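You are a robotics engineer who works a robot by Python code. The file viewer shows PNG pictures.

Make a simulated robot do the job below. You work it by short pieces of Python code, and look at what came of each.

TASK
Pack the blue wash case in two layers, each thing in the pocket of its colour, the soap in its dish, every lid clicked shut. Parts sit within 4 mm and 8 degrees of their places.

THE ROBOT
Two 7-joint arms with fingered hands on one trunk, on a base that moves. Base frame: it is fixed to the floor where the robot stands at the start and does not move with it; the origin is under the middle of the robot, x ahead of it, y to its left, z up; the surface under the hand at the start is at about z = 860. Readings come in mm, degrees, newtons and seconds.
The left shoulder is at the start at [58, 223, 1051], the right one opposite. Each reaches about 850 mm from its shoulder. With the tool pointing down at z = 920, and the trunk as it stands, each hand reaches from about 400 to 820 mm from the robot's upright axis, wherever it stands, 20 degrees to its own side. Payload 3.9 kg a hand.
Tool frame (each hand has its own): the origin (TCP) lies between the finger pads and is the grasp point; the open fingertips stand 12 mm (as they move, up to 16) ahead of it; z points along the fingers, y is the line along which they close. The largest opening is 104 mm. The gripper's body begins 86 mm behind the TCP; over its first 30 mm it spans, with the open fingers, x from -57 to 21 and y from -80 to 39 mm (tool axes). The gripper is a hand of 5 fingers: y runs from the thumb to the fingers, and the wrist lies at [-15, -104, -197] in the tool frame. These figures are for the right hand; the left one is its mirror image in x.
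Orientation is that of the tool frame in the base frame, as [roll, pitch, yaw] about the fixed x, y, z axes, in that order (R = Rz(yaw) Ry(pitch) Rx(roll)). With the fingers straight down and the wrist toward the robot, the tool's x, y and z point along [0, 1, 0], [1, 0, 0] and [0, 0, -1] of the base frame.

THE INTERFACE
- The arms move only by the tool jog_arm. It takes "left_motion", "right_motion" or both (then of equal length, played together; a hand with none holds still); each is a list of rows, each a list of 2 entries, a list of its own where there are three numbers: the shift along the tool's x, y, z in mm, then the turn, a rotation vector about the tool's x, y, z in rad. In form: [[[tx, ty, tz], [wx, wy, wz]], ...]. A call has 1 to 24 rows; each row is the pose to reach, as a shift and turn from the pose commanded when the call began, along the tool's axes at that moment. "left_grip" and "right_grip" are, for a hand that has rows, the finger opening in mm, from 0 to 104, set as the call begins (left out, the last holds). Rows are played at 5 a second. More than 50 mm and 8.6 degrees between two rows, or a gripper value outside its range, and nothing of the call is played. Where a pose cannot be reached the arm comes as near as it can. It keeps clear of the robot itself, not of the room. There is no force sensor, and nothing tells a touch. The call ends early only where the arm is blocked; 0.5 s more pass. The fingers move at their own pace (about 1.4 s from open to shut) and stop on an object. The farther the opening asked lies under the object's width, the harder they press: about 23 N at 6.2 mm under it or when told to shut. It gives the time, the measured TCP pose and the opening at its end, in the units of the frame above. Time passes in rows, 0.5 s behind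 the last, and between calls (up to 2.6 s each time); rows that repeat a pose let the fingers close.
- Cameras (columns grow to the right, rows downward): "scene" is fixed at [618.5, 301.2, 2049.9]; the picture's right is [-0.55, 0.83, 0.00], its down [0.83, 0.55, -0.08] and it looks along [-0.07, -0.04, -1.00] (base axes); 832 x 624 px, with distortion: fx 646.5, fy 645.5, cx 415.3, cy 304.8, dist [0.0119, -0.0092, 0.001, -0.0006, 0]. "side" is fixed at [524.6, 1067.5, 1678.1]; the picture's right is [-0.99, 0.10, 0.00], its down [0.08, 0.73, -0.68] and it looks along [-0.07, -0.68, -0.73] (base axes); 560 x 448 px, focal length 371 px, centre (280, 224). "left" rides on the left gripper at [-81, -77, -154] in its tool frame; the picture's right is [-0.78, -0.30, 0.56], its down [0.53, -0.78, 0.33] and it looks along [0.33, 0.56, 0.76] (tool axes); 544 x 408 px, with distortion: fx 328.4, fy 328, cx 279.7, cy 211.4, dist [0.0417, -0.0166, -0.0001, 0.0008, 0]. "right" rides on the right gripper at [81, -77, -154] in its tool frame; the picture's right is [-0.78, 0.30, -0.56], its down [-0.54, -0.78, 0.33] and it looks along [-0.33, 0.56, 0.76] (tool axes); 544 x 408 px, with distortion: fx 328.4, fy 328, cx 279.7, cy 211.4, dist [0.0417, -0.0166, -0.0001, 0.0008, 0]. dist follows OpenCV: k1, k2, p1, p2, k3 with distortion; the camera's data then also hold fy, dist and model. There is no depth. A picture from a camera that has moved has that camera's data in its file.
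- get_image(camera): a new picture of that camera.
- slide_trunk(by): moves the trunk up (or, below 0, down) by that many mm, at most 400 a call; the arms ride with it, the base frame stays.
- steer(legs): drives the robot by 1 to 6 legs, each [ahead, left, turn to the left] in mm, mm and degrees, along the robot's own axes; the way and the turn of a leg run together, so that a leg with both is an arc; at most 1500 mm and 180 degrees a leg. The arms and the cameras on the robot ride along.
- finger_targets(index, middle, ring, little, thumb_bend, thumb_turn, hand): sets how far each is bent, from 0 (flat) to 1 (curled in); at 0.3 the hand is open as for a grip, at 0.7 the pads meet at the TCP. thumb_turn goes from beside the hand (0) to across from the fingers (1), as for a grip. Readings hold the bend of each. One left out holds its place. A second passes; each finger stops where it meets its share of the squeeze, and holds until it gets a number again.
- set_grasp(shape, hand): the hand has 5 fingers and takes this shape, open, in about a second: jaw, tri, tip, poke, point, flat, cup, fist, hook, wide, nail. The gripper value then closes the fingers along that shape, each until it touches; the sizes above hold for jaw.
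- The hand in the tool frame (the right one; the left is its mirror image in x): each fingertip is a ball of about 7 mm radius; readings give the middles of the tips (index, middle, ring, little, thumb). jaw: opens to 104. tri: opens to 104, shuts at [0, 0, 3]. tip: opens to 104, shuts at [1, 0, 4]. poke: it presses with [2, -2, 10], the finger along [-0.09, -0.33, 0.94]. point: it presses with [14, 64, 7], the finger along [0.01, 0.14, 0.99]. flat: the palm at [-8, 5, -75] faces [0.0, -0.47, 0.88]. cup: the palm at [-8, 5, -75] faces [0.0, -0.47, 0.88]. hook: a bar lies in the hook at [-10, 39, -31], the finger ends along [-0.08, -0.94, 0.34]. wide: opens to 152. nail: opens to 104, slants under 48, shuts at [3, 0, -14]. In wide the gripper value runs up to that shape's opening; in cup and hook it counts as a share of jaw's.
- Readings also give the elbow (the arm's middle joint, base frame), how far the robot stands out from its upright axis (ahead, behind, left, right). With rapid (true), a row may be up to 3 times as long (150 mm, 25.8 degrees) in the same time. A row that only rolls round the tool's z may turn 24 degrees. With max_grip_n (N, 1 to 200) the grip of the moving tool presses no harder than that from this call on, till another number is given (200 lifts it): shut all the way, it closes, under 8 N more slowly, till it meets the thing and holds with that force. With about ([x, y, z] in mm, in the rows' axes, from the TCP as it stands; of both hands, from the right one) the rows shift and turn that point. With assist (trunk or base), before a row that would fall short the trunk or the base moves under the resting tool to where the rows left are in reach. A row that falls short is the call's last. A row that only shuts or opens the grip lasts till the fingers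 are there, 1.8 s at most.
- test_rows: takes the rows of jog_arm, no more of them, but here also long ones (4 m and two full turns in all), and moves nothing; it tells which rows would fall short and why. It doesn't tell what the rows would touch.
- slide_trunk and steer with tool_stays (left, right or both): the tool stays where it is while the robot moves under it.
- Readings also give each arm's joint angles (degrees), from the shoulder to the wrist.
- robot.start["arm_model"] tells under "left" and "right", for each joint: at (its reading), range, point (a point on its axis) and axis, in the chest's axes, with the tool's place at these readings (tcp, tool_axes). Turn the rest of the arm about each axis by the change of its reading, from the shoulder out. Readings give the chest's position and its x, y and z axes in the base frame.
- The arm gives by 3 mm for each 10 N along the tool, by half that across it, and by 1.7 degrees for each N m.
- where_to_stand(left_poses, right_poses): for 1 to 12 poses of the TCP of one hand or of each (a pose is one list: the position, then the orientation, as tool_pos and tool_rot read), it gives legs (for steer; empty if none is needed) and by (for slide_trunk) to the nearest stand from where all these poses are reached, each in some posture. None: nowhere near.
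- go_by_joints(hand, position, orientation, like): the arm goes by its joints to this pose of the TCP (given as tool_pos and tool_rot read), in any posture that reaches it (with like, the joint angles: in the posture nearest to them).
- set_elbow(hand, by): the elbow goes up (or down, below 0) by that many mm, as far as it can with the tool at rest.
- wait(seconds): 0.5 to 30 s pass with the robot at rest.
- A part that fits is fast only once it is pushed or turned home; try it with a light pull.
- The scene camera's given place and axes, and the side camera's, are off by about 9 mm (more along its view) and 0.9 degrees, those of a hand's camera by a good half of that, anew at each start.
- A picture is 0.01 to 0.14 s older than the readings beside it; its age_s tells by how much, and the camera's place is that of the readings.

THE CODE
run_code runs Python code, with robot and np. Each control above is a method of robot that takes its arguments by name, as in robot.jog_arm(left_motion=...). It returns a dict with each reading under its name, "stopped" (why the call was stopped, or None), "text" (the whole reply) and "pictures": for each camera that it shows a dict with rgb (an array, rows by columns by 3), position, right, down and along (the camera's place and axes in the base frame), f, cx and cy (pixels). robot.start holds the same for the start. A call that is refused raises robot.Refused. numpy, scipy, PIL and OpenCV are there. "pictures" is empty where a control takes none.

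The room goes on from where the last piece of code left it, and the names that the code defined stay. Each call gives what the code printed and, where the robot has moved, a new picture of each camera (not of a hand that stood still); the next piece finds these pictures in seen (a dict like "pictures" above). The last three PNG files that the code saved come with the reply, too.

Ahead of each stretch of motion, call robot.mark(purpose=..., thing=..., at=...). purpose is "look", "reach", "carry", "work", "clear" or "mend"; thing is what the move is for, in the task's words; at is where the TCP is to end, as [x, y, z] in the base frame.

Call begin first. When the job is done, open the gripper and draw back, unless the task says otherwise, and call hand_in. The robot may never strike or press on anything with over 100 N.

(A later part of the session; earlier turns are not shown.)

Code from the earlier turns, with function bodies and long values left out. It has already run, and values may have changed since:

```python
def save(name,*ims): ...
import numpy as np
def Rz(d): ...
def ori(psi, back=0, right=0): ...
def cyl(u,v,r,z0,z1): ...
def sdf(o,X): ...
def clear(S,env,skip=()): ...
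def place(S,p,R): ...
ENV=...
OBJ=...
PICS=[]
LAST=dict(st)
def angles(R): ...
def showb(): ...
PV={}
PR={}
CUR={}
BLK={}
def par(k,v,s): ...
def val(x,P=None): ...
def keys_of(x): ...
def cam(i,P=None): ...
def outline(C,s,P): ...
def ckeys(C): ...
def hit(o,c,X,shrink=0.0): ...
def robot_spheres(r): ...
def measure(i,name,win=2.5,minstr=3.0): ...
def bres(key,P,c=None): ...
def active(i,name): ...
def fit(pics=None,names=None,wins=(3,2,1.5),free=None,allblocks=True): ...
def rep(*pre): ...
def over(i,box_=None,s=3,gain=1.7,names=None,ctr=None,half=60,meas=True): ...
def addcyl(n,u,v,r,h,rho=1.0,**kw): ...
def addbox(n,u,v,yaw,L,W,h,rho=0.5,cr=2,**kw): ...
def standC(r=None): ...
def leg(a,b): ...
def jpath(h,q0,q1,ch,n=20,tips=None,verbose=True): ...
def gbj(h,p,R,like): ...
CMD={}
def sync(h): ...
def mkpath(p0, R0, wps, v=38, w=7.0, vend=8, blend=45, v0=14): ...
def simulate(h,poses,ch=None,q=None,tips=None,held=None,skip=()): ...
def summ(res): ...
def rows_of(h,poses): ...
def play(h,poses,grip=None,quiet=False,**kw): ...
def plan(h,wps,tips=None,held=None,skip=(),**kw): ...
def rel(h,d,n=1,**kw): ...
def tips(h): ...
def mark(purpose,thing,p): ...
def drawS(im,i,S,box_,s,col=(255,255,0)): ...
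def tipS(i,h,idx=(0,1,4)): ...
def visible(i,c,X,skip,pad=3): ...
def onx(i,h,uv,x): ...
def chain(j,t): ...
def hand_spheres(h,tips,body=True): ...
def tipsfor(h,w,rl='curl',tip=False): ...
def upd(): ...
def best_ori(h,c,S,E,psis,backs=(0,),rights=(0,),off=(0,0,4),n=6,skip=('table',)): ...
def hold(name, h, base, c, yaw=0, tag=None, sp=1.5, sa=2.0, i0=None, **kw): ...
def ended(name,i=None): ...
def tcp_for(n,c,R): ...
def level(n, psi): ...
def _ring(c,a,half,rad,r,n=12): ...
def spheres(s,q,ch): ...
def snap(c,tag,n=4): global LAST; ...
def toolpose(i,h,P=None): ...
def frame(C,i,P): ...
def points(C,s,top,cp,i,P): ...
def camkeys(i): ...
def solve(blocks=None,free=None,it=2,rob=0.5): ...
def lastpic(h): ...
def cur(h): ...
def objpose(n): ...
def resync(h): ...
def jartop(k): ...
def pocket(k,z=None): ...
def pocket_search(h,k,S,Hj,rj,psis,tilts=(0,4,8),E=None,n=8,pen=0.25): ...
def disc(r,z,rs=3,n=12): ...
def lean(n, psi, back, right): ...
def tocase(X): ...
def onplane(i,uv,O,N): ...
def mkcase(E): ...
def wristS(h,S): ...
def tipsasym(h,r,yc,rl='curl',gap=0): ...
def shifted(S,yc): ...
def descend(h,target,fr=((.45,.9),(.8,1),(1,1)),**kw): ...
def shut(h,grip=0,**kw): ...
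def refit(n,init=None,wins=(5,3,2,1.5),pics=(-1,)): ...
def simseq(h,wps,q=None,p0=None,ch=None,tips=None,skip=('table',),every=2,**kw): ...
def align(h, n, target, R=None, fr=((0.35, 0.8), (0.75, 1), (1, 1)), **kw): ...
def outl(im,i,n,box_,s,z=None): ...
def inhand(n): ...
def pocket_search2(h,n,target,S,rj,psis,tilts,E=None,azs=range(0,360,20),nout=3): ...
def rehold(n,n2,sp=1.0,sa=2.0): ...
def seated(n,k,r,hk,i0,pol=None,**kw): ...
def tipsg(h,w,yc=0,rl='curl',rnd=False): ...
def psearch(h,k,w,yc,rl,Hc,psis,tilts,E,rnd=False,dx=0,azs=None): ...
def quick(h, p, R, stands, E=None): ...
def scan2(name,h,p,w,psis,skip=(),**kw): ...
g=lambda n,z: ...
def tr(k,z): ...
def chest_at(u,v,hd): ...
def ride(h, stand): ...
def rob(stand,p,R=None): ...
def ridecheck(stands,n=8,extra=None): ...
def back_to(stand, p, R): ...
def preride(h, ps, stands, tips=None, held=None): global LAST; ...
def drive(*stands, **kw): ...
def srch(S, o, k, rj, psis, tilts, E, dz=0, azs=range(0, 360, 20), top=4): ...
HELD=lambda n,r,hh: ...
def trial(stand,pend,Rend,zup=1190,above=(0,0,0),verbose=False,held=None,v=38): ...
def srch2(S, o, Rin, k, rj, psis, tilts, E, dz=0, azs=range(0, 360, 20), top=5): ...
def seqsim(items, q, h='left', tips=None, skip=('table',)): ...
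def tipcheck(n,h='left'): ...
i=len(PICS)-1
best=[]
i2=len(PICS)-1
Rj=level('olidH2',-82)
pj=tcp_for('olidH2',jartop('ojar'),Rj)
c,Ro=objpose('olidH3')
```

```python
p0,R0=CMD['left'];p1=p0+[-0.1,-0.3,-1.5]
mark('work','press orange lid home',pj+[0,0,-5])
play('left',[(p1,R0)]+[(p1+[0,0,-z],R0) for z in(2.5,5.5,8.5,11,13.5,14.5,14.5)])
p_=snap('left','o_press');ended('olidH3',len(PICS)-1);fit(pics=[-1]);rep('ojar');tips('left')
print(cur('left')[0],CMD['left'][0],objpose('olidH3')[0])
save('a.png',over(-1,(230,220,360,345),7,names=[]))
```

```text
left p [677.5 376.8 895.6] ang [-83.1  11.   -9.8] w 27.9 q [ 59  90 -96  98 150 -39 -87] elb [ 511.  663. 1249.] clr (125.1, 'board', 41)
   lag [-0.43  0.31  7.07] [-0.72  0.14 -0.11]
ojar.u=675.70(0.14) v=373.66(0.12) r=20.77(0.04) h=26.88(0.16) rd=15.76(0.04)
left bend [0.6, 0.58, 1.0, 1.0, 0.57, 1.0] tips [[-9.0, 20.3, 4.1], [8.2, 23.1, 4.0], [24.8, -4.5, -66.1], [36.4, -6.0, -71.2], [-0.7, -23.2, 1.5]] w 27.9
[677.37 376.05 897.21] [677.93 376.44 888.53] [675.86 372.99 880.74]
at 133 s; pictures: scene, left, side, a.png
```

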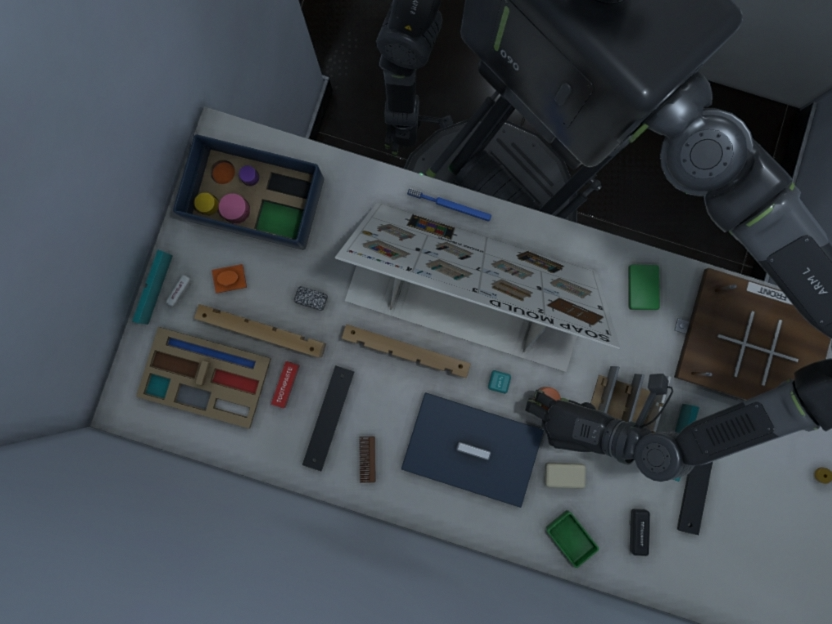

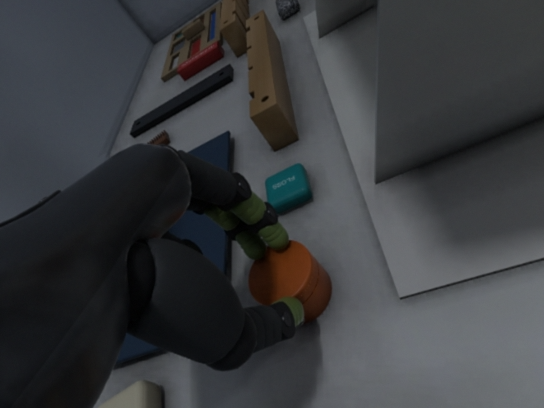

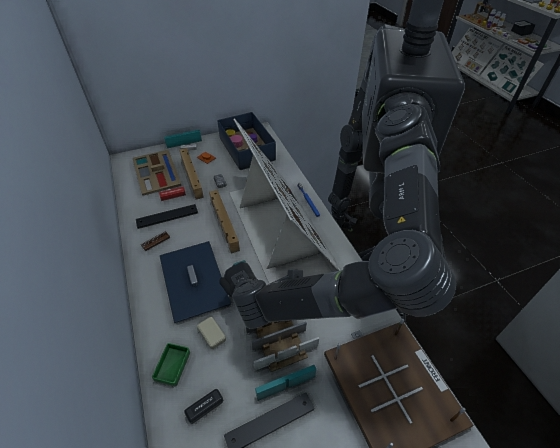

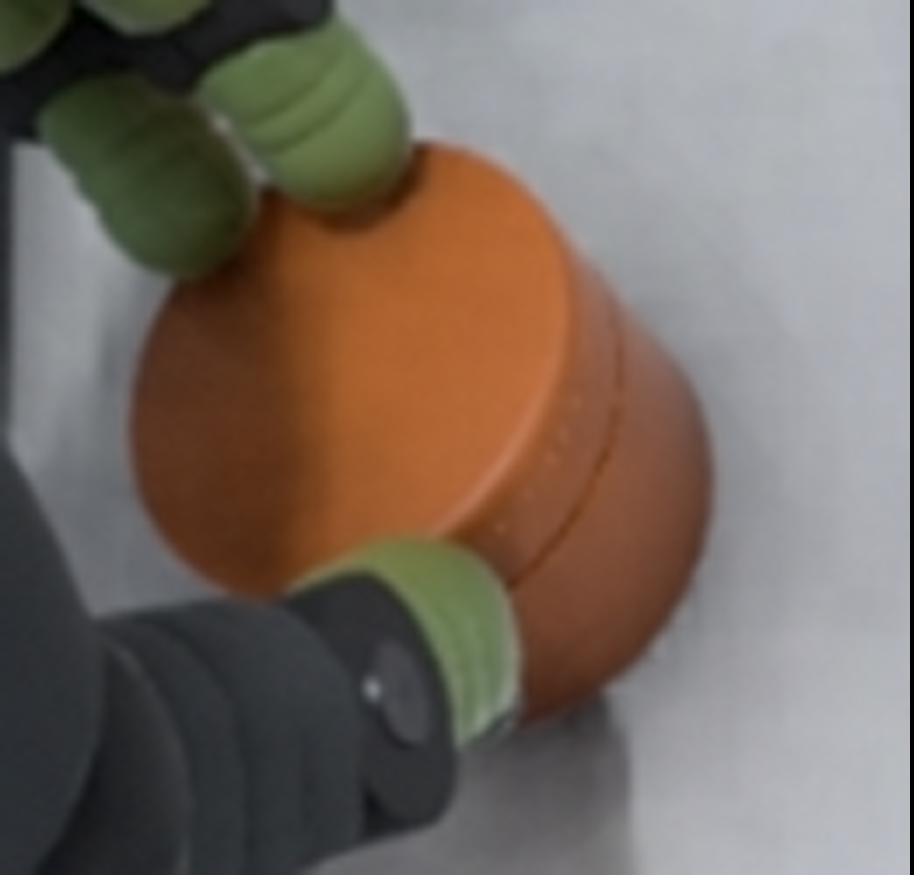

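```python
print([(i,p['cam'],p.get('tag')) for i,p in enumerate(PICS) if i>=15])
def crop(i,ctr,half=55,s=5,gain=2): return over(i,(int(ctr[0]-half),int(ctr[1]-half),int(ctr[0]+half),int(ctr[1]+half)),s,gain=gain,names=[])
save('a.png',*[crop(i,(255,280)) for i in(19,20,21)])
save('b.png',*[crop(i,(255,280)) for i in(29,30)],crop(len(PICS)-1,(295,285)))
```

```text
[(15, 'right', 'pulid_lo'), (16, 'right', 'pulid_grip'), (17, 'right', 'pu_mid'), (18, 'right', 'pu_hover'), (19, 'right', 'pu_low'), (20, 'right', 'pu_press'), (21, 'right', 'pu_press2'), (22, 'right', 'pu_pull'), (23, 'right', 'pu_pock'), (24, 'right', 'pu_down'), (25, 'right', 'pu_left'), (26, 'right', 'ylid_lo'), (27, 'right', 'ylid_grip'), (28, 'right', 'y_hover'), (29, 'right', 'y_low'), (30, 'right', 'y_press'), (31, 'right', 'y_regrip'), (32, 'side', 'y_regrip'), (33, 'right', 'y_regrip2'), (34, 'right', 'y_air'), (35, 'side', 'y_air'), (36, 'scene', 'y_air'), (37, 'right', 'y_pock'), (38, 'right', 'y_pock2'), (39, 'right', 'y_down'), (40, 'right', 'y_open'), (41, 'right', 'y_left'), (42, 'scene', 'y_left'), (43, 'left', 'SB'), (44, 'right', 'SB'), (45, 'left', 'L_hi'), (46, 'left', 'pilid_lo'), (47, 'left', 'pilid_grip'), (48, 'left', 'pi_air'), (49, 'left', 'drive'), (50, 'left', 'pi_above'), (51, 'left', 'pi_near'), (52, 'left', 'pi_press'), (53, 'left', 'pi_up'), (54, 'left', 'drive'), (55, 'left', 'pi_case'), (56, 'left', 'pi_in'), (57, 'left', 'pi_done'), (58, 'scene', 'pi_done'), (59, 'left', 'drive'), (60, 'scene', 'o0'), (61, 'left', 'o_above'), (62, 'left', 'o_at'), (63, 'left', 'o_grip'), (64, 'left', 'o_above'), (65, 'left', 'o_above2'), (66, 'left', 'o_near'), (67, 'left', 'o_press')]
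at 133 s; pictures: a.png, b.png
```

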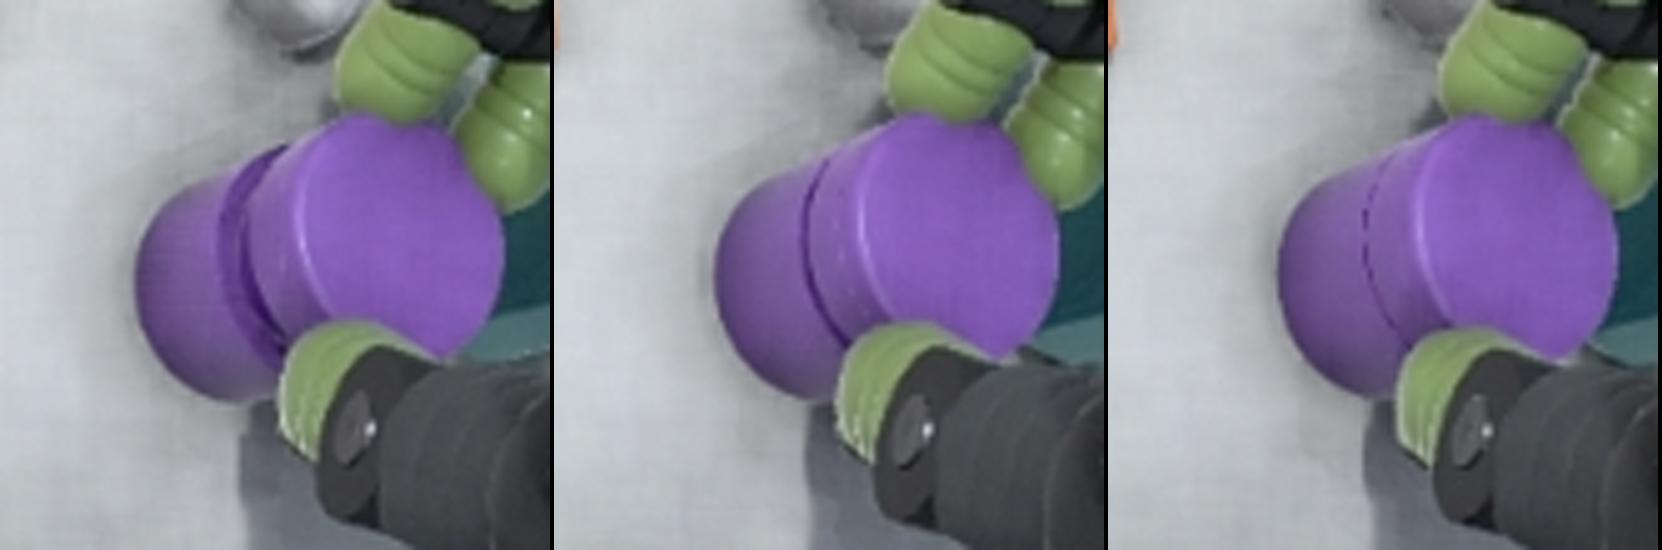

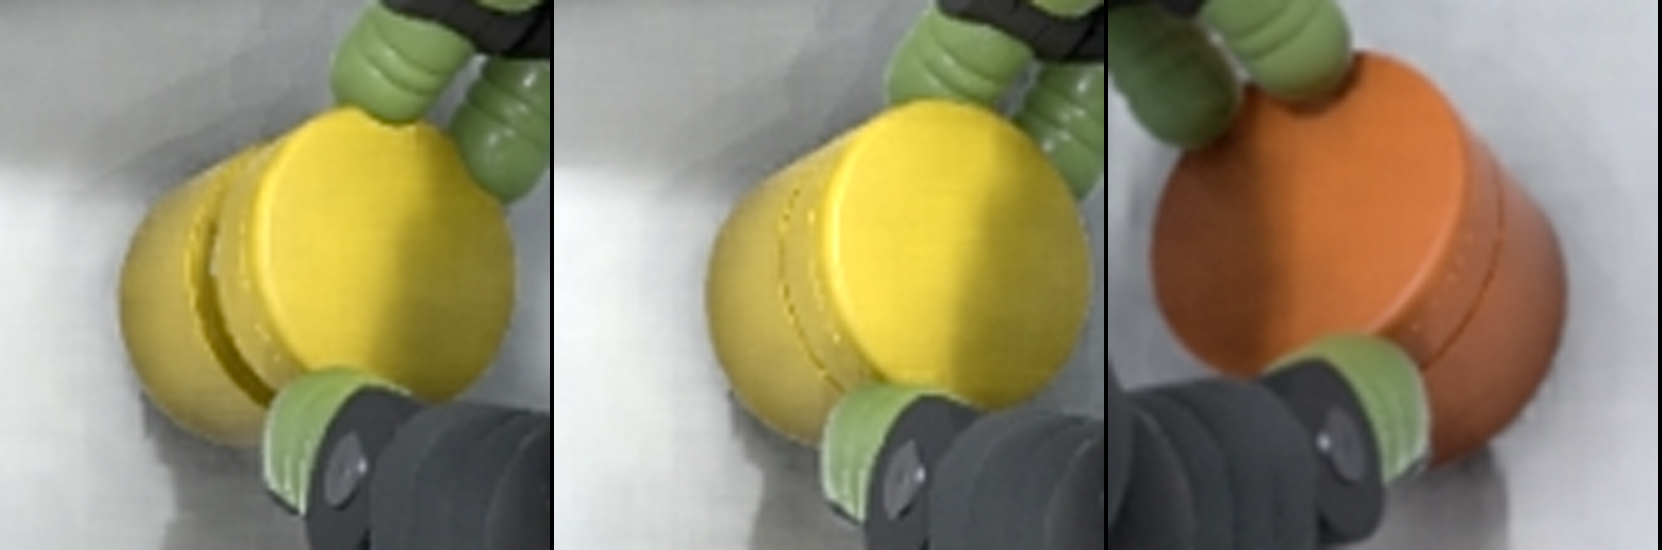

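```python
rel('left',[0,0,-3],2)
p_=snap('left','o_press2');fit(pics=[-1]);tips('left')
print(cur('left')[0],CMD['left'][0])
save('a.png',crop(len(PICS)-2,(295,285),s=7),crop(len(PICS)-1,(295,285),s=7))
```

```text
left p [677.4 376.1 895.5] ang [-83.3  11.3  -9.6] w 28.2 q [ 59  89 -96  98 151 -39 -88] elb [ 510.  657. 1248.] clr (125.1, 'board', 41)
   lag [-0.5  -0.29  9.97] [-0.99 -0.09 -0.26]
left bend [0.6, 0.58, 1.0, 1.0, 0.57, 1.0] tips [[-9.0, 20.3, 4.1], [8.2, 23.1, 4.0], [24.8, -4.5, -66.1], [36.4, -6.0, -71.2], [-0.6, -22.9, 3.4]] w 28.2
[677.6  376.07 897.38] [677.93 376.44 885.53]
at 133 s; pictures: scene, side, a.png
```

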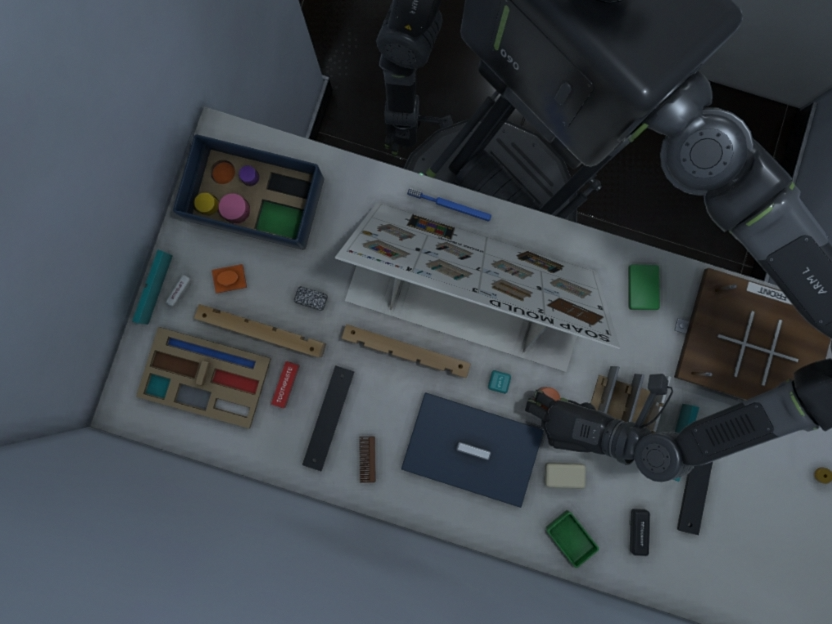

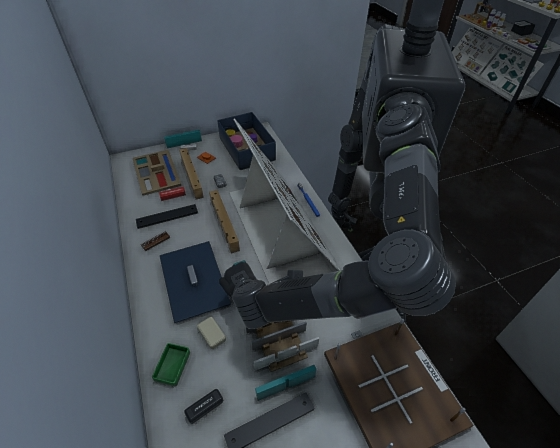

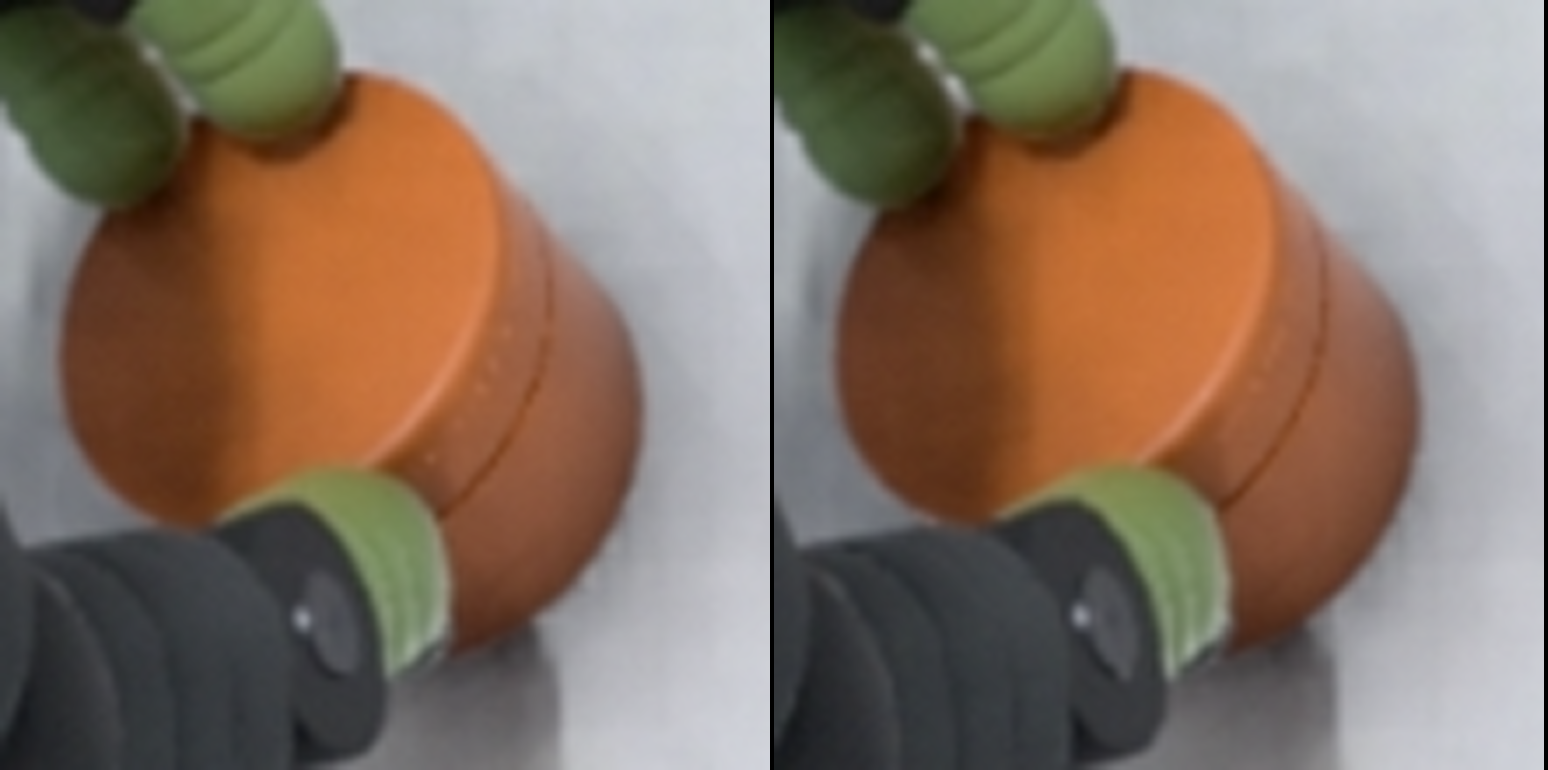

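```python
from scipy.optimize import minimize,differential_evolution
upd();Ec={k:v for k,v in {**ENV,**OBJ}.items() if k.startswith(('case','wallR','yC','puC','piC')) and k!='case_insert'}
Tq=np.array([[-9,23.3,4],[8.8,23,3.8],[25,-6,-62],[36,-7,-67],[0,-26,2.8]]);Sq=wristS('left',hand_spheres('left',Tq))
To=np.array([[-9,29.3,4],[8.8,29,3.8],[25,-7.7,-56],[36,-8,-62],[0,-30.8,3.2]]);So=wristS('left',hand_spheres('left',To))
def oset(x):
    ps_,b,rt,rin,bin_,dz=x;Rin=ori(0,bin_,rin);T_=ori(ps_,b,rt)@ori(ps_).T;R=T_@Rz(ps_)@Rin;tl=np.hypot(b,rt)
    hi=max((Rin@Tq[j])[2] for j in(0,1,4));mid=Rin@np.array([0,-1.3,3.5]);ob=np.r_[mid[:2],hi-29.5]
    c=pocket('o')+[0,0,dz+21*np.sin(np.radians(tl))+5]-5*T_[:,2];return c-R@(Rin.T@ob),R,ob
def f(x):
    p,R,_=oset(x);return -min(min((sdf(o,X[:,:3])-X[:,3]).min() for o in Ec.values()) for X in[place(So,p,R)])+max(0,np.hypot(x[1],x[2])-TM)*2
for TM in(6,9,12):
    r=differential_evolution(f,[(-60,-25),(-10,10),(-12,2),(-22,-8),(-4,4),(0,2.5)],seed=1,maxiter=25,popsize=10,tol=.01,polish=False);p,R,ob=oset(r.x)
    print(TM,r.x.round(1),-r.fun,angles(R),clear(place(Sq,p,R),Ec),clear(place(So,p,R),Ec))
```

```text
6 [-36.4   3.2  -5.1 -21.9  -2.5   2.1] 2.4789987369690563 [-37.78   1.08 -27.03] (4.1, 'yC', 15) (2.6, 'case_ledgeR', 8)
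9 [-38.5   4.9  -7.5 -21.3  -1.8   1.8] 3.460056695654047 [-40.49   3.68 -28.76] (5.3, 'yC', 15) (3.5, 'case_ledgeR', 8)
12 [-38.9   5.7 -10.5 -21.4  -2.4   2.3] 4.6726998143192295 [-41.32   4.13 -31.82] (5.6, 'yC', 15) (4.7, 'case_ledgeR', 8)
at 133 s; pictures: none, as the robot has not moved
```

```python
xo=np.array([-38.5,4.5,-7.8,-18.5,-1.5,1.8]);po,Ro_,ob=oset(xo);print(po,angles(Ro_),clear(place(Sq,po,Ro_),Ec),clear(place(So,po,Ro_),Ec))
jb=np.array([PV['ojar.u'],PV['ojar.v'],PV['T.z']]);Rg=ori(-80,xo[4],xo[3]);pg=jb-Rz(-80)@ob+[0,0,1.0];print(pg,[(pg+Rg@Tq[j]-jb).round(1) for j in(0,1,4)])
r=simulate('left',mkpath(*cur('left'),[(pg,Rg)]),tips=To,skip=('table','ojar'));summ(r);qg=r[-1]['q']
def trial2(stand,pend,Rend,p0,R0,q0,zup=1190,lift=(0,0,80),above=(0,0,0),Rab=None,held=None,tips=None,a0=None,mid=None):
    a0=standC() if a0 is None else a0;Rab=Rend if Rab is None else Rab;pa=np.r_[pend[:2],zup]+above;M=Rz(a0[2]-stand[2]);pb,Rb=M@(pa-[stand[0],stand[1],0])+[a0[0],a0[1],0],M@Rab
    ps1=mkpath(p0,R0,[(p0+lift,R0),(pb,Rb)]);r1=simulate('left',ps1,ch=chest_at(*a0),q=q0,held=held,tips=tips,skip=('table',))
    ps2=mkpath(pa,Rab,[(pend+[0,0,110],Rend),(pend,Rend)]);r2=simulate('left',ps2,ch=chest_at(*stand),q=r1[-1]['q'],held=held,tips=tips)
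    f=lambda r,k:min(x[k][0] for x in r)
    return dict(stand=stand,pb=pb.round().tolist(),psi=round(angles(Rb)[0]),e=float(round(max(x['e'] for x in r1+r2),1)),m=round(min(x['m'] for x in r1+r2)),arm1=f(r1,'arm'),arm2=f(r2,'arm'),hand1=f(r1[3:],'hand'),hand2=f(r2[:-5],'hand'),q=r2[-1]['q'].round().astype(int).tolist())
out=[trial2((u,v,hd),po,Ro_,pg,Rg,qg,Rab=ori(-55,0,-15)) for u in(-40,20,80,140,200) for v in(0,60,120,180) for hd in(-45,-60,-75,-90)]
out.sort(key=lambda r:-min(r['arm1'],r['arm2'],3*r['m'],r['hand1']*1.5)+10*r['e'])
for r in out[:14]:print(r)
```

```text
[ 458.67 -301.68  899.95] [-40.09   3.47 -26.24] (5.6, 'case_near', 43) (3.1, 'case_near', 43)
[677.02 372.4  892.22] [array([ -4.5, -25.8,  30.5]), array([ 12.1, -22.5,  25. ]), array([-3.9, 24.4, 30. ])]
rows 5 ikerr 0.0 margin 16 arm (107.2, 'rack', 0) hand (23.0, 'rack', 0) held (999, '', 0) other 336 qend [ 63  83 -95  94 132 -49 -61]
{'stand': (-40, 180, -45), 'pb': [812.0, -136.0, 1190.0], 'psi': -40, 'e': 0.0, 'm': 27, 'arm1': 85.8, 'arm2': 71.2, 'hand1': 55.2, 'hand2': 47.5, 'q': [74, 7, -101, 41, 68, -25, 66]}
{'stand': (-40, 120, -45), 'pb': [797.0, -78.0, 1190.0], 'psi': -40, 'e': 0.0, 'm': 33, 'arm1': 97.4, 'arm2': 66.4, 'hand1': 55.0, 'hand2': 47.5, 'q': [73, 22, -98, 63, 49, -29, 82]}
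{'stand': (20, 180, -45), 'pb': [754.0, -152.0, 1190.0], 'psi': -40, 'e': 0.0, 'm': 31, 'arm1': 91.8, 'arm2': 59.0, 'hand1': 52.2, 'hand2': 47.5, 'q': [74, 9, -101, 55, 47, -32, 89]}
{'stand': (-40, 60, -45), 'pb': [781.0, -20.0, 1190.0], 'psi': -40, 'e': 0.0, 'm': 33, 'arm1': 104.0, 'arm2': 57.8, 'hand1': 56.4, 'hand2': 47.5, 'q': [70, 33, -94, 78, 41, -33, 86]}
{'stand': (-40, 0, -45), 'pb': [765.0, 38.0, 1190.0], 'psi': -40, 'e': 0.0, 'm': 33, 'arm1': 110.9, 'arm2': 54.5, 'hand1': 56.3, 'hand2': 47.5, 'q': [66, 43, -92, 90, 36, -34, 88]}
{'stand': (-40, 60, -90), 'pb': [767.0, 451.0, 1190.0], 'psi': 5, 'e': 0.0, 'm': 20, 'arm1': 121.6, 'arm2': 50.8, 'hand1': 64.8, 'hand2': 47.5, 'q': [70, 96, -113, 114, 4, -35, 137]}
{'stand': (-40, 0, -75), 'pb': [771.0, 339.0, 1190.0], 'psi': -10, 'e': 0.0, 'm': 20, 'arm1': 121.6, 'arm2': 46.9, 'hand1': 63.2, 'hand2': 47.5, 'q': [59, 84, -97, 114, 10, -35, 125]}
{'stand': (-40, 120, -90), 'pb': [819.0, 421.0, 1190.0], 'psi': 5, 'e': 0.0, 'm': 29, 'arm1': 121.6, 'arm2': 46.7, 'hand1': 66.3, 'hand2': 47.5, 'q': [60, 87, -97, 106, 13, -35, 130]}
{'stand': (-40, 120, -60), 'pb': [848.0, 84.0, 1190.0], 'psi': -25, 'e': 0.0, 'm': 33, 'arm1': 113.4, 'arm2': 44.4, 'hand1': 57.7, 'hand2': 47.5, 'q': [68, 45, -92, 81, 35, -36, 96]}
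{'stand': (-40, 180, -90), 'pb': [871.0, 391.0, 1190.0], 'psi': 5, 'e': 0.0, 'm': 33, 'arm1': 121.6, 'arm2': 43.9, 'hand1': 43.1, 'hand2': 47.5, 'q': [58, 79, -90, 96, 23, -36, 120]}
{'stand': (-40, 180, -60), 'pb': [878.0, 32.0, 1190.0], 'psi': -25, 'e': 0.0, 'm': 33, 'arm1': 98.8, 'arm2': 57.6, 'hand1': 27.6, 'hand2': 47.5, 'q': [72, 34, -95, 66, 43, -32, 91]}
{'stand': (-40, 0, -90), 'pb': [715.0, 481.0, 1190.0], 'psi': 5, 'e': 0.0, 'm': 13, 'arm1': 121.6, 'arm2': 52.1, 'hand1': 63.5, 'hand2': 47.5, 'q': [92, 109, -134, 120, 1, -33, 128]}
{'stand': (-40, 0, -60), 'pb': [788.0, 188.0, 1190.0], 'psi': -25, 'e': 0.0, 'm': 31, 'arm1': 121.6, 'arm2': 37.5, 'hand1': 62.9, 'hand2': 47.5, 'q': [60, 64, -88, 103, 25, -36, 102]}
{'stand': (20, 120, -45), 'pb': [739.0, -94.0, 1190.0], 'psi': -40, 'e': 0.0, 'm': 33, 'arm1': 97.7, 'arm2': 35.8, 'hand1': 52.0, 'hand2': 47.5, 'q': [72, 22, -97, 74, 36, -38, 95]}
at 133 s; pictures: none, as the robot has not moved
```

```python
mark('reach','orange jar',pg)
pc,Rc=cur('left');p0,R0=CMD['left'];off=np.array([0.6,0.3,-1.0]);pu=pc+off
play('left',[(pu+[0,0,-3],R0),(pu+[0,0,0.5],R0)],quiet=True)
T54=tipsfor('left',54);ps=[CMD['left']]*2+mkpath(*CMD['left'],[(pg+off+Rg@[0,-0.6,0],Rg)],vend=20,v0=20,w=6)
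J={'j':cyl(*jb[:2],20.9,jb[2],jb[2]+32)};print([clear(place(hand_spheres('left',T54),p-off,R),J)[0::2] for p,R in ps])
play('left',ps,grip=54);tips('left')
p_=snap('left','o_regrip');fit(pics=[-1]);rep('ojar');pc,Rc=cur('left');T=np.array(LAST['left_fingertips']);print([(pc+Rc@T[j]-[PV['ojar.u'],PV['ojar.v'],PV['T.z']]).round(1) for j in(0,1,4)],pc-pg)
save('a.png',crop(len(PICS)-1,(295,285),half=65,s=7))
```

```text
[(7.9, 17), (7.9, 17), (7.4, 17), (7.3, 8), (6.8, 45), (6.4, 45)]
left p [675.8 372.8 892. ] ang [-80.1  -1.6 -18.6] w 54.2 q [ 62  84 -94  95 131 -49 -60] elb [ 535.  644. 1236.] clr (122.0, 'board', 30)
   lag [-1.7  -0.54  0.77] [ 0.08  0.11 -0.13]
left bend [0.49, 0.49, 0.95, 0.96, 0.5, 1.0] tips [[-8.7, 34.0, 4.4], [9.4, 34.3, 3.5], [24.4, -6.7, -55.2], [35.8, -7.7, -62.9], [-0.4, -35.1, 3.3]] w 54.2
ojar.u=675.65(0.14) v=373.59(0.12) r=20.74(0.04) h=26.89(0.16) rd=15.76(0.04)
[array([ -2.4, -35.2,  29.7]), array([ 14.8, -32.6,  24.8]), array([-5.5, 34.3, 30. ])] [0.24 1.01 0.  ]
at 137 s; pictures: scene, left, side, a.png
```

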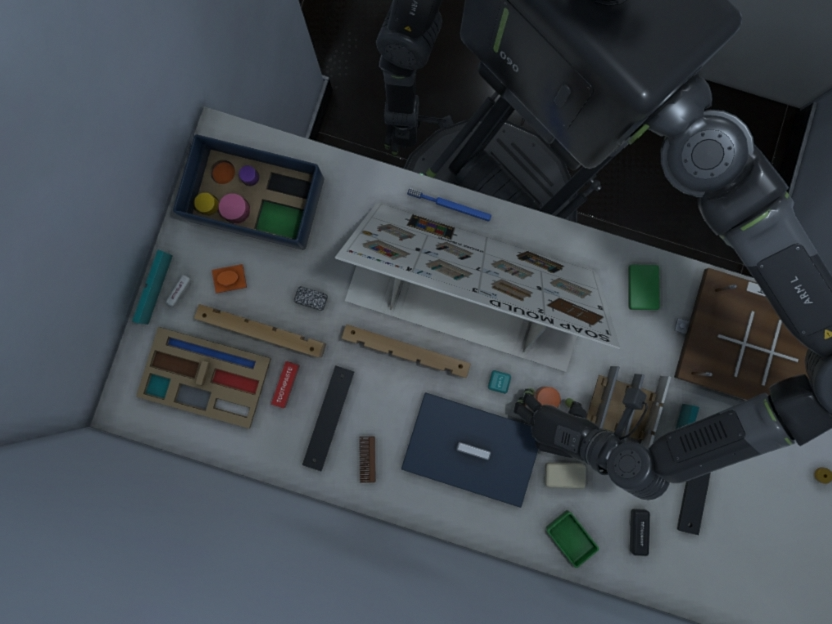

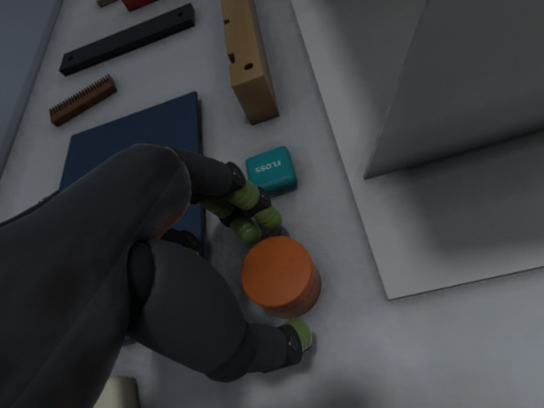

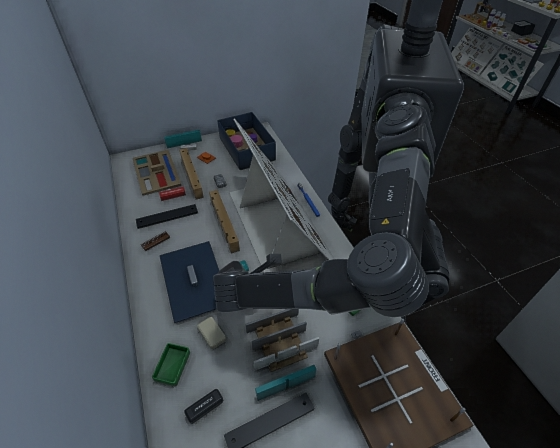

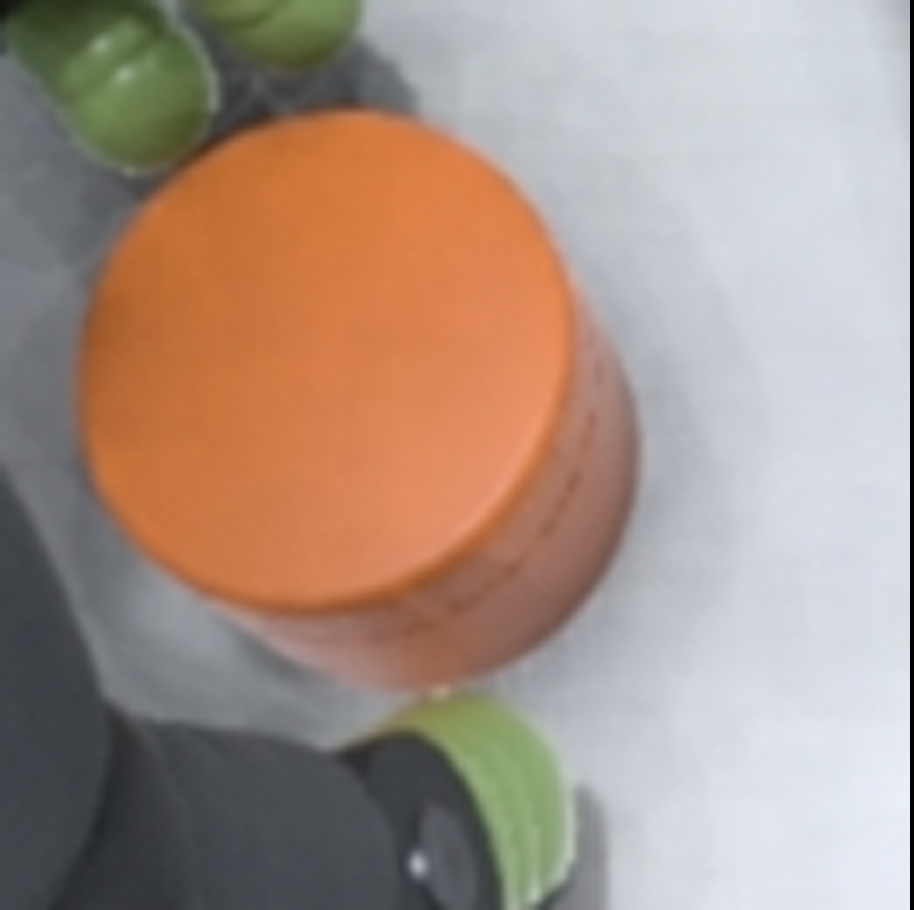

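```python
p0,R0=CMD['left'];play('left',[(p0+[0,-0.3,-1.3],R0)]*6,grip=0);tips('left')
p_=snap('left','o_grip2');ended('ojar',len(PICS)-1);fit(pics=[-1])
par('oC.h',32.0,0.3);OBJ.pop('ojar',None);jb=np.array([PV['ojar.u'],PV['ojar.v'],PV['T.z']])
hold('oC','left',dict(r='olid.r',rho=1.0,lw=.6,own=('ojar','oC')),jb,tag='oCH');refit('oCH');tipcheck('oCH');print(objpose('oCH')[0]-jb,objpose('oCH')[1][:,2])
save('a.png',over(-1,(230,220,360,350),7))
```

```text
left p [676.3 373.9 889.9] ang [-80.2  -1.6 -18.5] w 32.7 q [ 62  84 -94  95 131 -49 -61] elb [ 535.  644. 1236.] clr (121.5, 'board', 30)
   lag [-1.27  0.89 -0.03] [ 0.09  0.02 -0.23]
left bend [0.58, 0.58, 0.99, 1.0, 0.56, 1.0] tips [[-9.8, 22.9, 4.2], [10.4, 22.7, 2.6], [25.1, -7.7, -60.9], [36.1, -7.1, -66.6], [-0.1, -24.3, 3.1]] w 32.7
oCH.x=8.14(0.30) y=-2.04(0.26) z=28.65(0.64) rz=0.00(2.00) rx=3.09(1.32) ry=2.08(0.66)
[(np.float64(26.01), [-6.1, -25.3, 29.4]), (np.float64(25.82), [13.5, -22.0, 25.1]), (np.float64(23.14), [-4.2, 22.8, 26.1])]
[-1.02  2.12  1.51] [ 0.04 -0.06  1.  ]
at 139 s; pictures: scene, left, side, a.png
```

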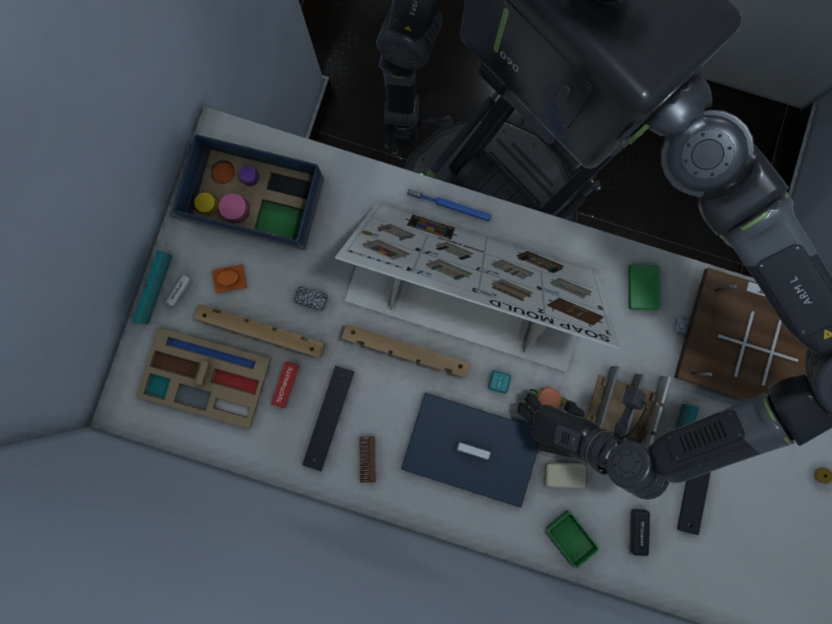

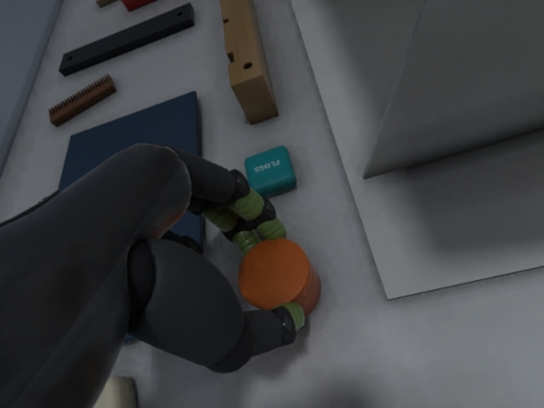

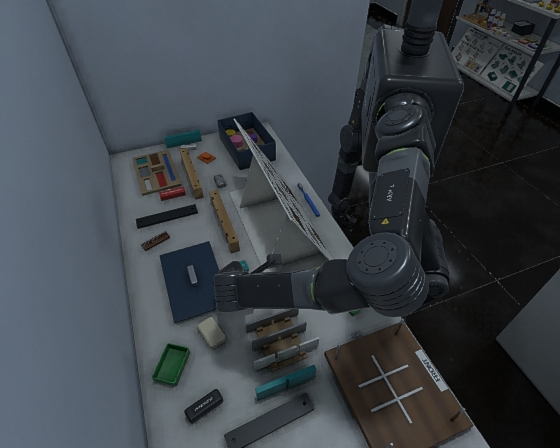

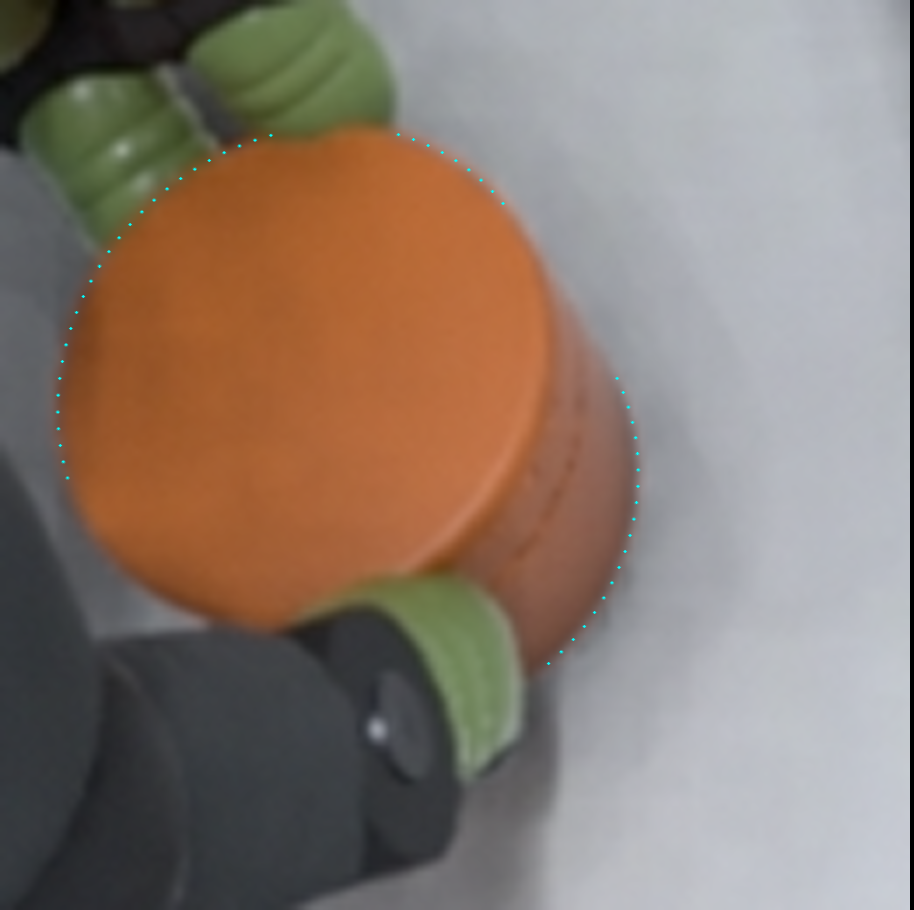

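```python
stC=(-20,140,-45);Rab=ori(-50,0,-15);pa=np.r_[po[:2],1150]+[10,25,0];pb,Rb=back_to(stC,pa,Rab);print(pb,angles(Rb))
ho=HELD('oCH',21,32);p0,R0=CMD['left']
ps=plan('left',[(p0+[6,0,85],R0),(np.array([740,250,1110.]),ori(-62,0,-16)),(pb,Rb)],held=ho,skip=('table',),v0=5,v=42)
preride('left',ps,[stC],held=ho)
```

```text
[ 789.16  -77.2  1150.  ] [-34.84  -0.   -15.  ]
rows 19 ikerr 0.0 margin 32 arm (93.6, 'board', 13) hand (34.0, 'rack', 0) held (33.0, 'clid', 0) other 336 qend [ 96  22 -86  68  76 -61  49]
ride [(72.5, 'wallR', 4, np.float64(1.0))]
at 139 s; pictures: none, as the robot has not moved
```

```python
mark('carry','orange jar to its pocket',po)
play('left',ps);tips('left')
p_=snap('left','o_air');rehold('oCH','oCH2',sp=1.5,sa=5);fit(pics=[-1],names=[n for n in CUR if 'H' not in n]);refit('oCH2',wins=(4,3,2,1.5));tipcheck('oCH2')
save('a.png',over(-1,(230,220,360,350),7))
print(LAST['left_gripper_width'])
```

```text
left p [ 789.1  -77.6 1151. ] ang [-34.9  -0.3 -15.2] w 32.3 q [ 96  22 -86  69  77 -62  50] elb [ 653.  321. 1295.] clr (103.8, 'board', 4)
   lag [-0.08 -0.4   1.  ] [ 0.    0.35 -0.14]
left bend [0.58, 0.59, 1.0, 1.0, 0.56, 1.0] tips [[-9.8, 22.9, 4.2], [10.0, 22.2, 2.2], [24.7, -4.8, -65.2], [37.3, -4.7, -69.2], [1.5, -24.5, 2.9]] w 32.3
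oCH2.x=7.18(0.32) y=-1.93(0.23) z=29.56(0.81) rx=-0.74(1.61) ry=2.54(1.04)
[(np.float64(26.1), [-6.2, -25.3, 29.4]), (np.float64(25.25), [13.1, -21.6, 26.5]), (np.float64(23.34), [-2.7, 23.2, 26.6])]
32.3
at 144 s; pictures: scene, left, side, a.png
```

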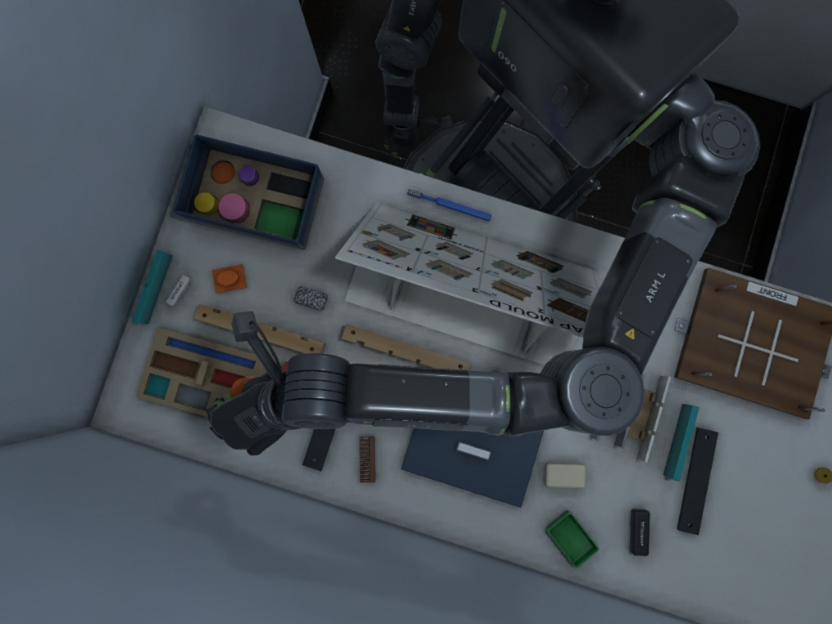

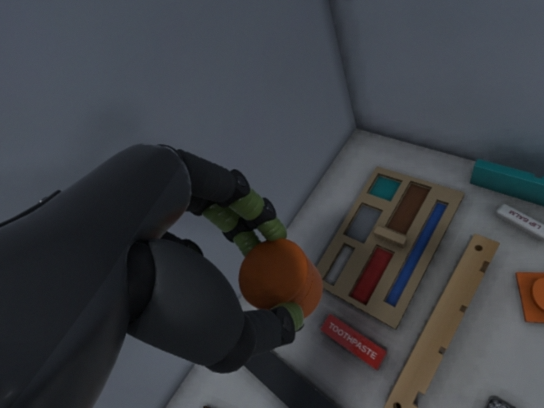

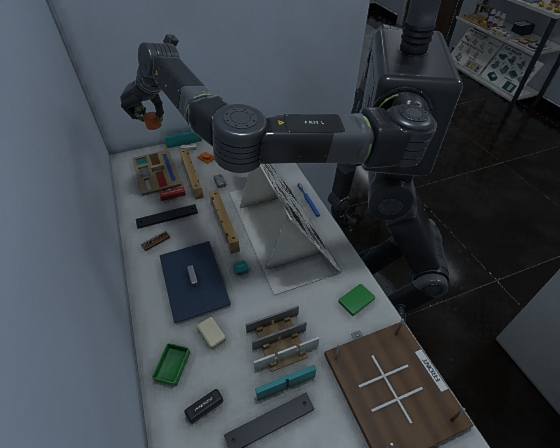

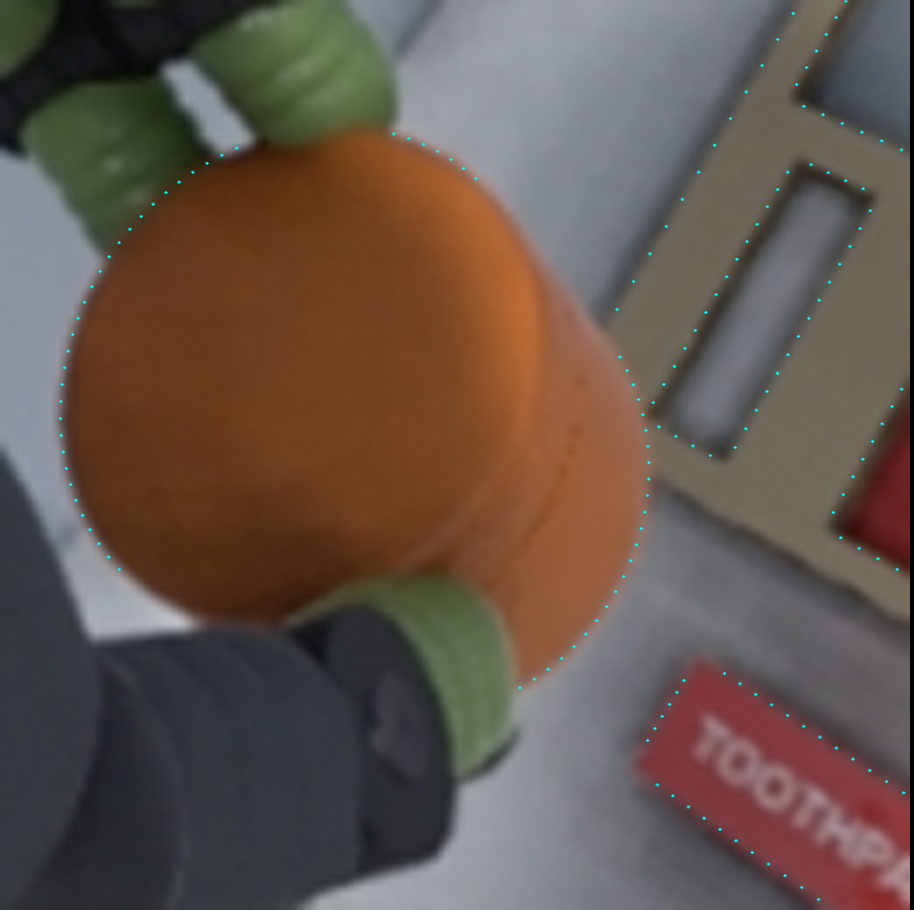

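```python
drive(stC);print(standC(),cur('left')[0],angles(cur('left')[1]));fit(pics=[-1]);rep('oCH2','piC','case','Po');upd();tipcheck('oCH2')
Ec={k:v for k,v in {**ENV,**OBJ}.items() if k.startswith(('case','wallR','yC','puC','piC')) and k!='case_insert'}
Sq=wristS('left',hand_spheres('left',LAST['left_fingertips']));So=wristS('left',hand_spheres('left',tipsfor('left',45)))
def oset(x):
    ps_,b,rt,dz=x;R=lean('oCH2',ps_,b,rt);ax=R@inhand('oCH2')[1][:,2];c=pocket('o')+[0,0,dz+21*np.hypot(*ax[:2])]-(5-dz/2)*np.r_[ax[:2],0];return tcp_for('oCH2',c,R),R,c
def f(x):
    p,R,_=oset(x);X=place(So,p,R);return -min((sdf(o,X[:,:3])-X[:,3]).min() for o in Ec.values())+max(0,np.hypot(x[1],x[2])-TM)*2
for TM in(6,9,11):
    r=differential_evolution(f,[(-60,-25),(-10,10),(-12,2),(1,2.5)],seed=1,maxiter=20,popsize=8,tol=.01,polish=False);p,R,c=oset(r.x)
    print(TM,r.x.round(1),-r.fun,angles(R),clear(place(Sq,p,R),Ec),clear(place(So,p,R),Ec))
save('a.png',over(-1,None,2))
```

```text
now [-21.2 140.3 -45. ]
[-21.25 140.29 -44.97] [ 466.13 -273.09 1151.15] [-49.93  -0.26 -15.01]
oCH2.x=7.20(0.31) y=-2.05(0.27) z=29.73(0.76) rx=-0.09(1.49) ry=2.94(0.93)
piC.h=31.94(0.24) u=515.58(1.14) v=-260.89(1.08) z=865.49(0.78) rx=2.07(2.20) ry=-1.73(2.43)
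case.u=483.62(0.13) v=-235.37(0.13) yaw=3.17(0.02) L=141.27(0.08) W=221.32(0.12) h=79.07(0.09) zi=14.24(0.09) zf=4.00(2.00)
Po.a=-31.11(0.04) b=-68.77(0.07) r=22.31(0.02)
[(np.float64(25.93), [-6.4, -25.1, 29.9]), (np.float64(25.01), [12.9, -21.4, 27.0]), (np.float64(23.54), [-2.8, 23.4, 26.5])]
6 [-40.7   2.1  -5.6   1.6] 1.3165165837248436 [-41.55   4.66 -19.51] (3.8, 'case_ledgeR', 7) (1.3, 'case_ledgeR', 8)
9 [-37.6  -0.5  -9.    2.4] 2.620085715093837 [-37.76   1.89 -22.94] (4.9, 'yC', 15) (2.6, 'case_ledgeR', 8)
11 [-39.    1.1 -10.9   1.9] 3.3732069035272714 [-39.59   3.59 -24.88] (5.5, 'yC', 15) (3.4, 'case_ledgeR', 8)
at 146 s; pictures: scene, right, left, side, a.png
```

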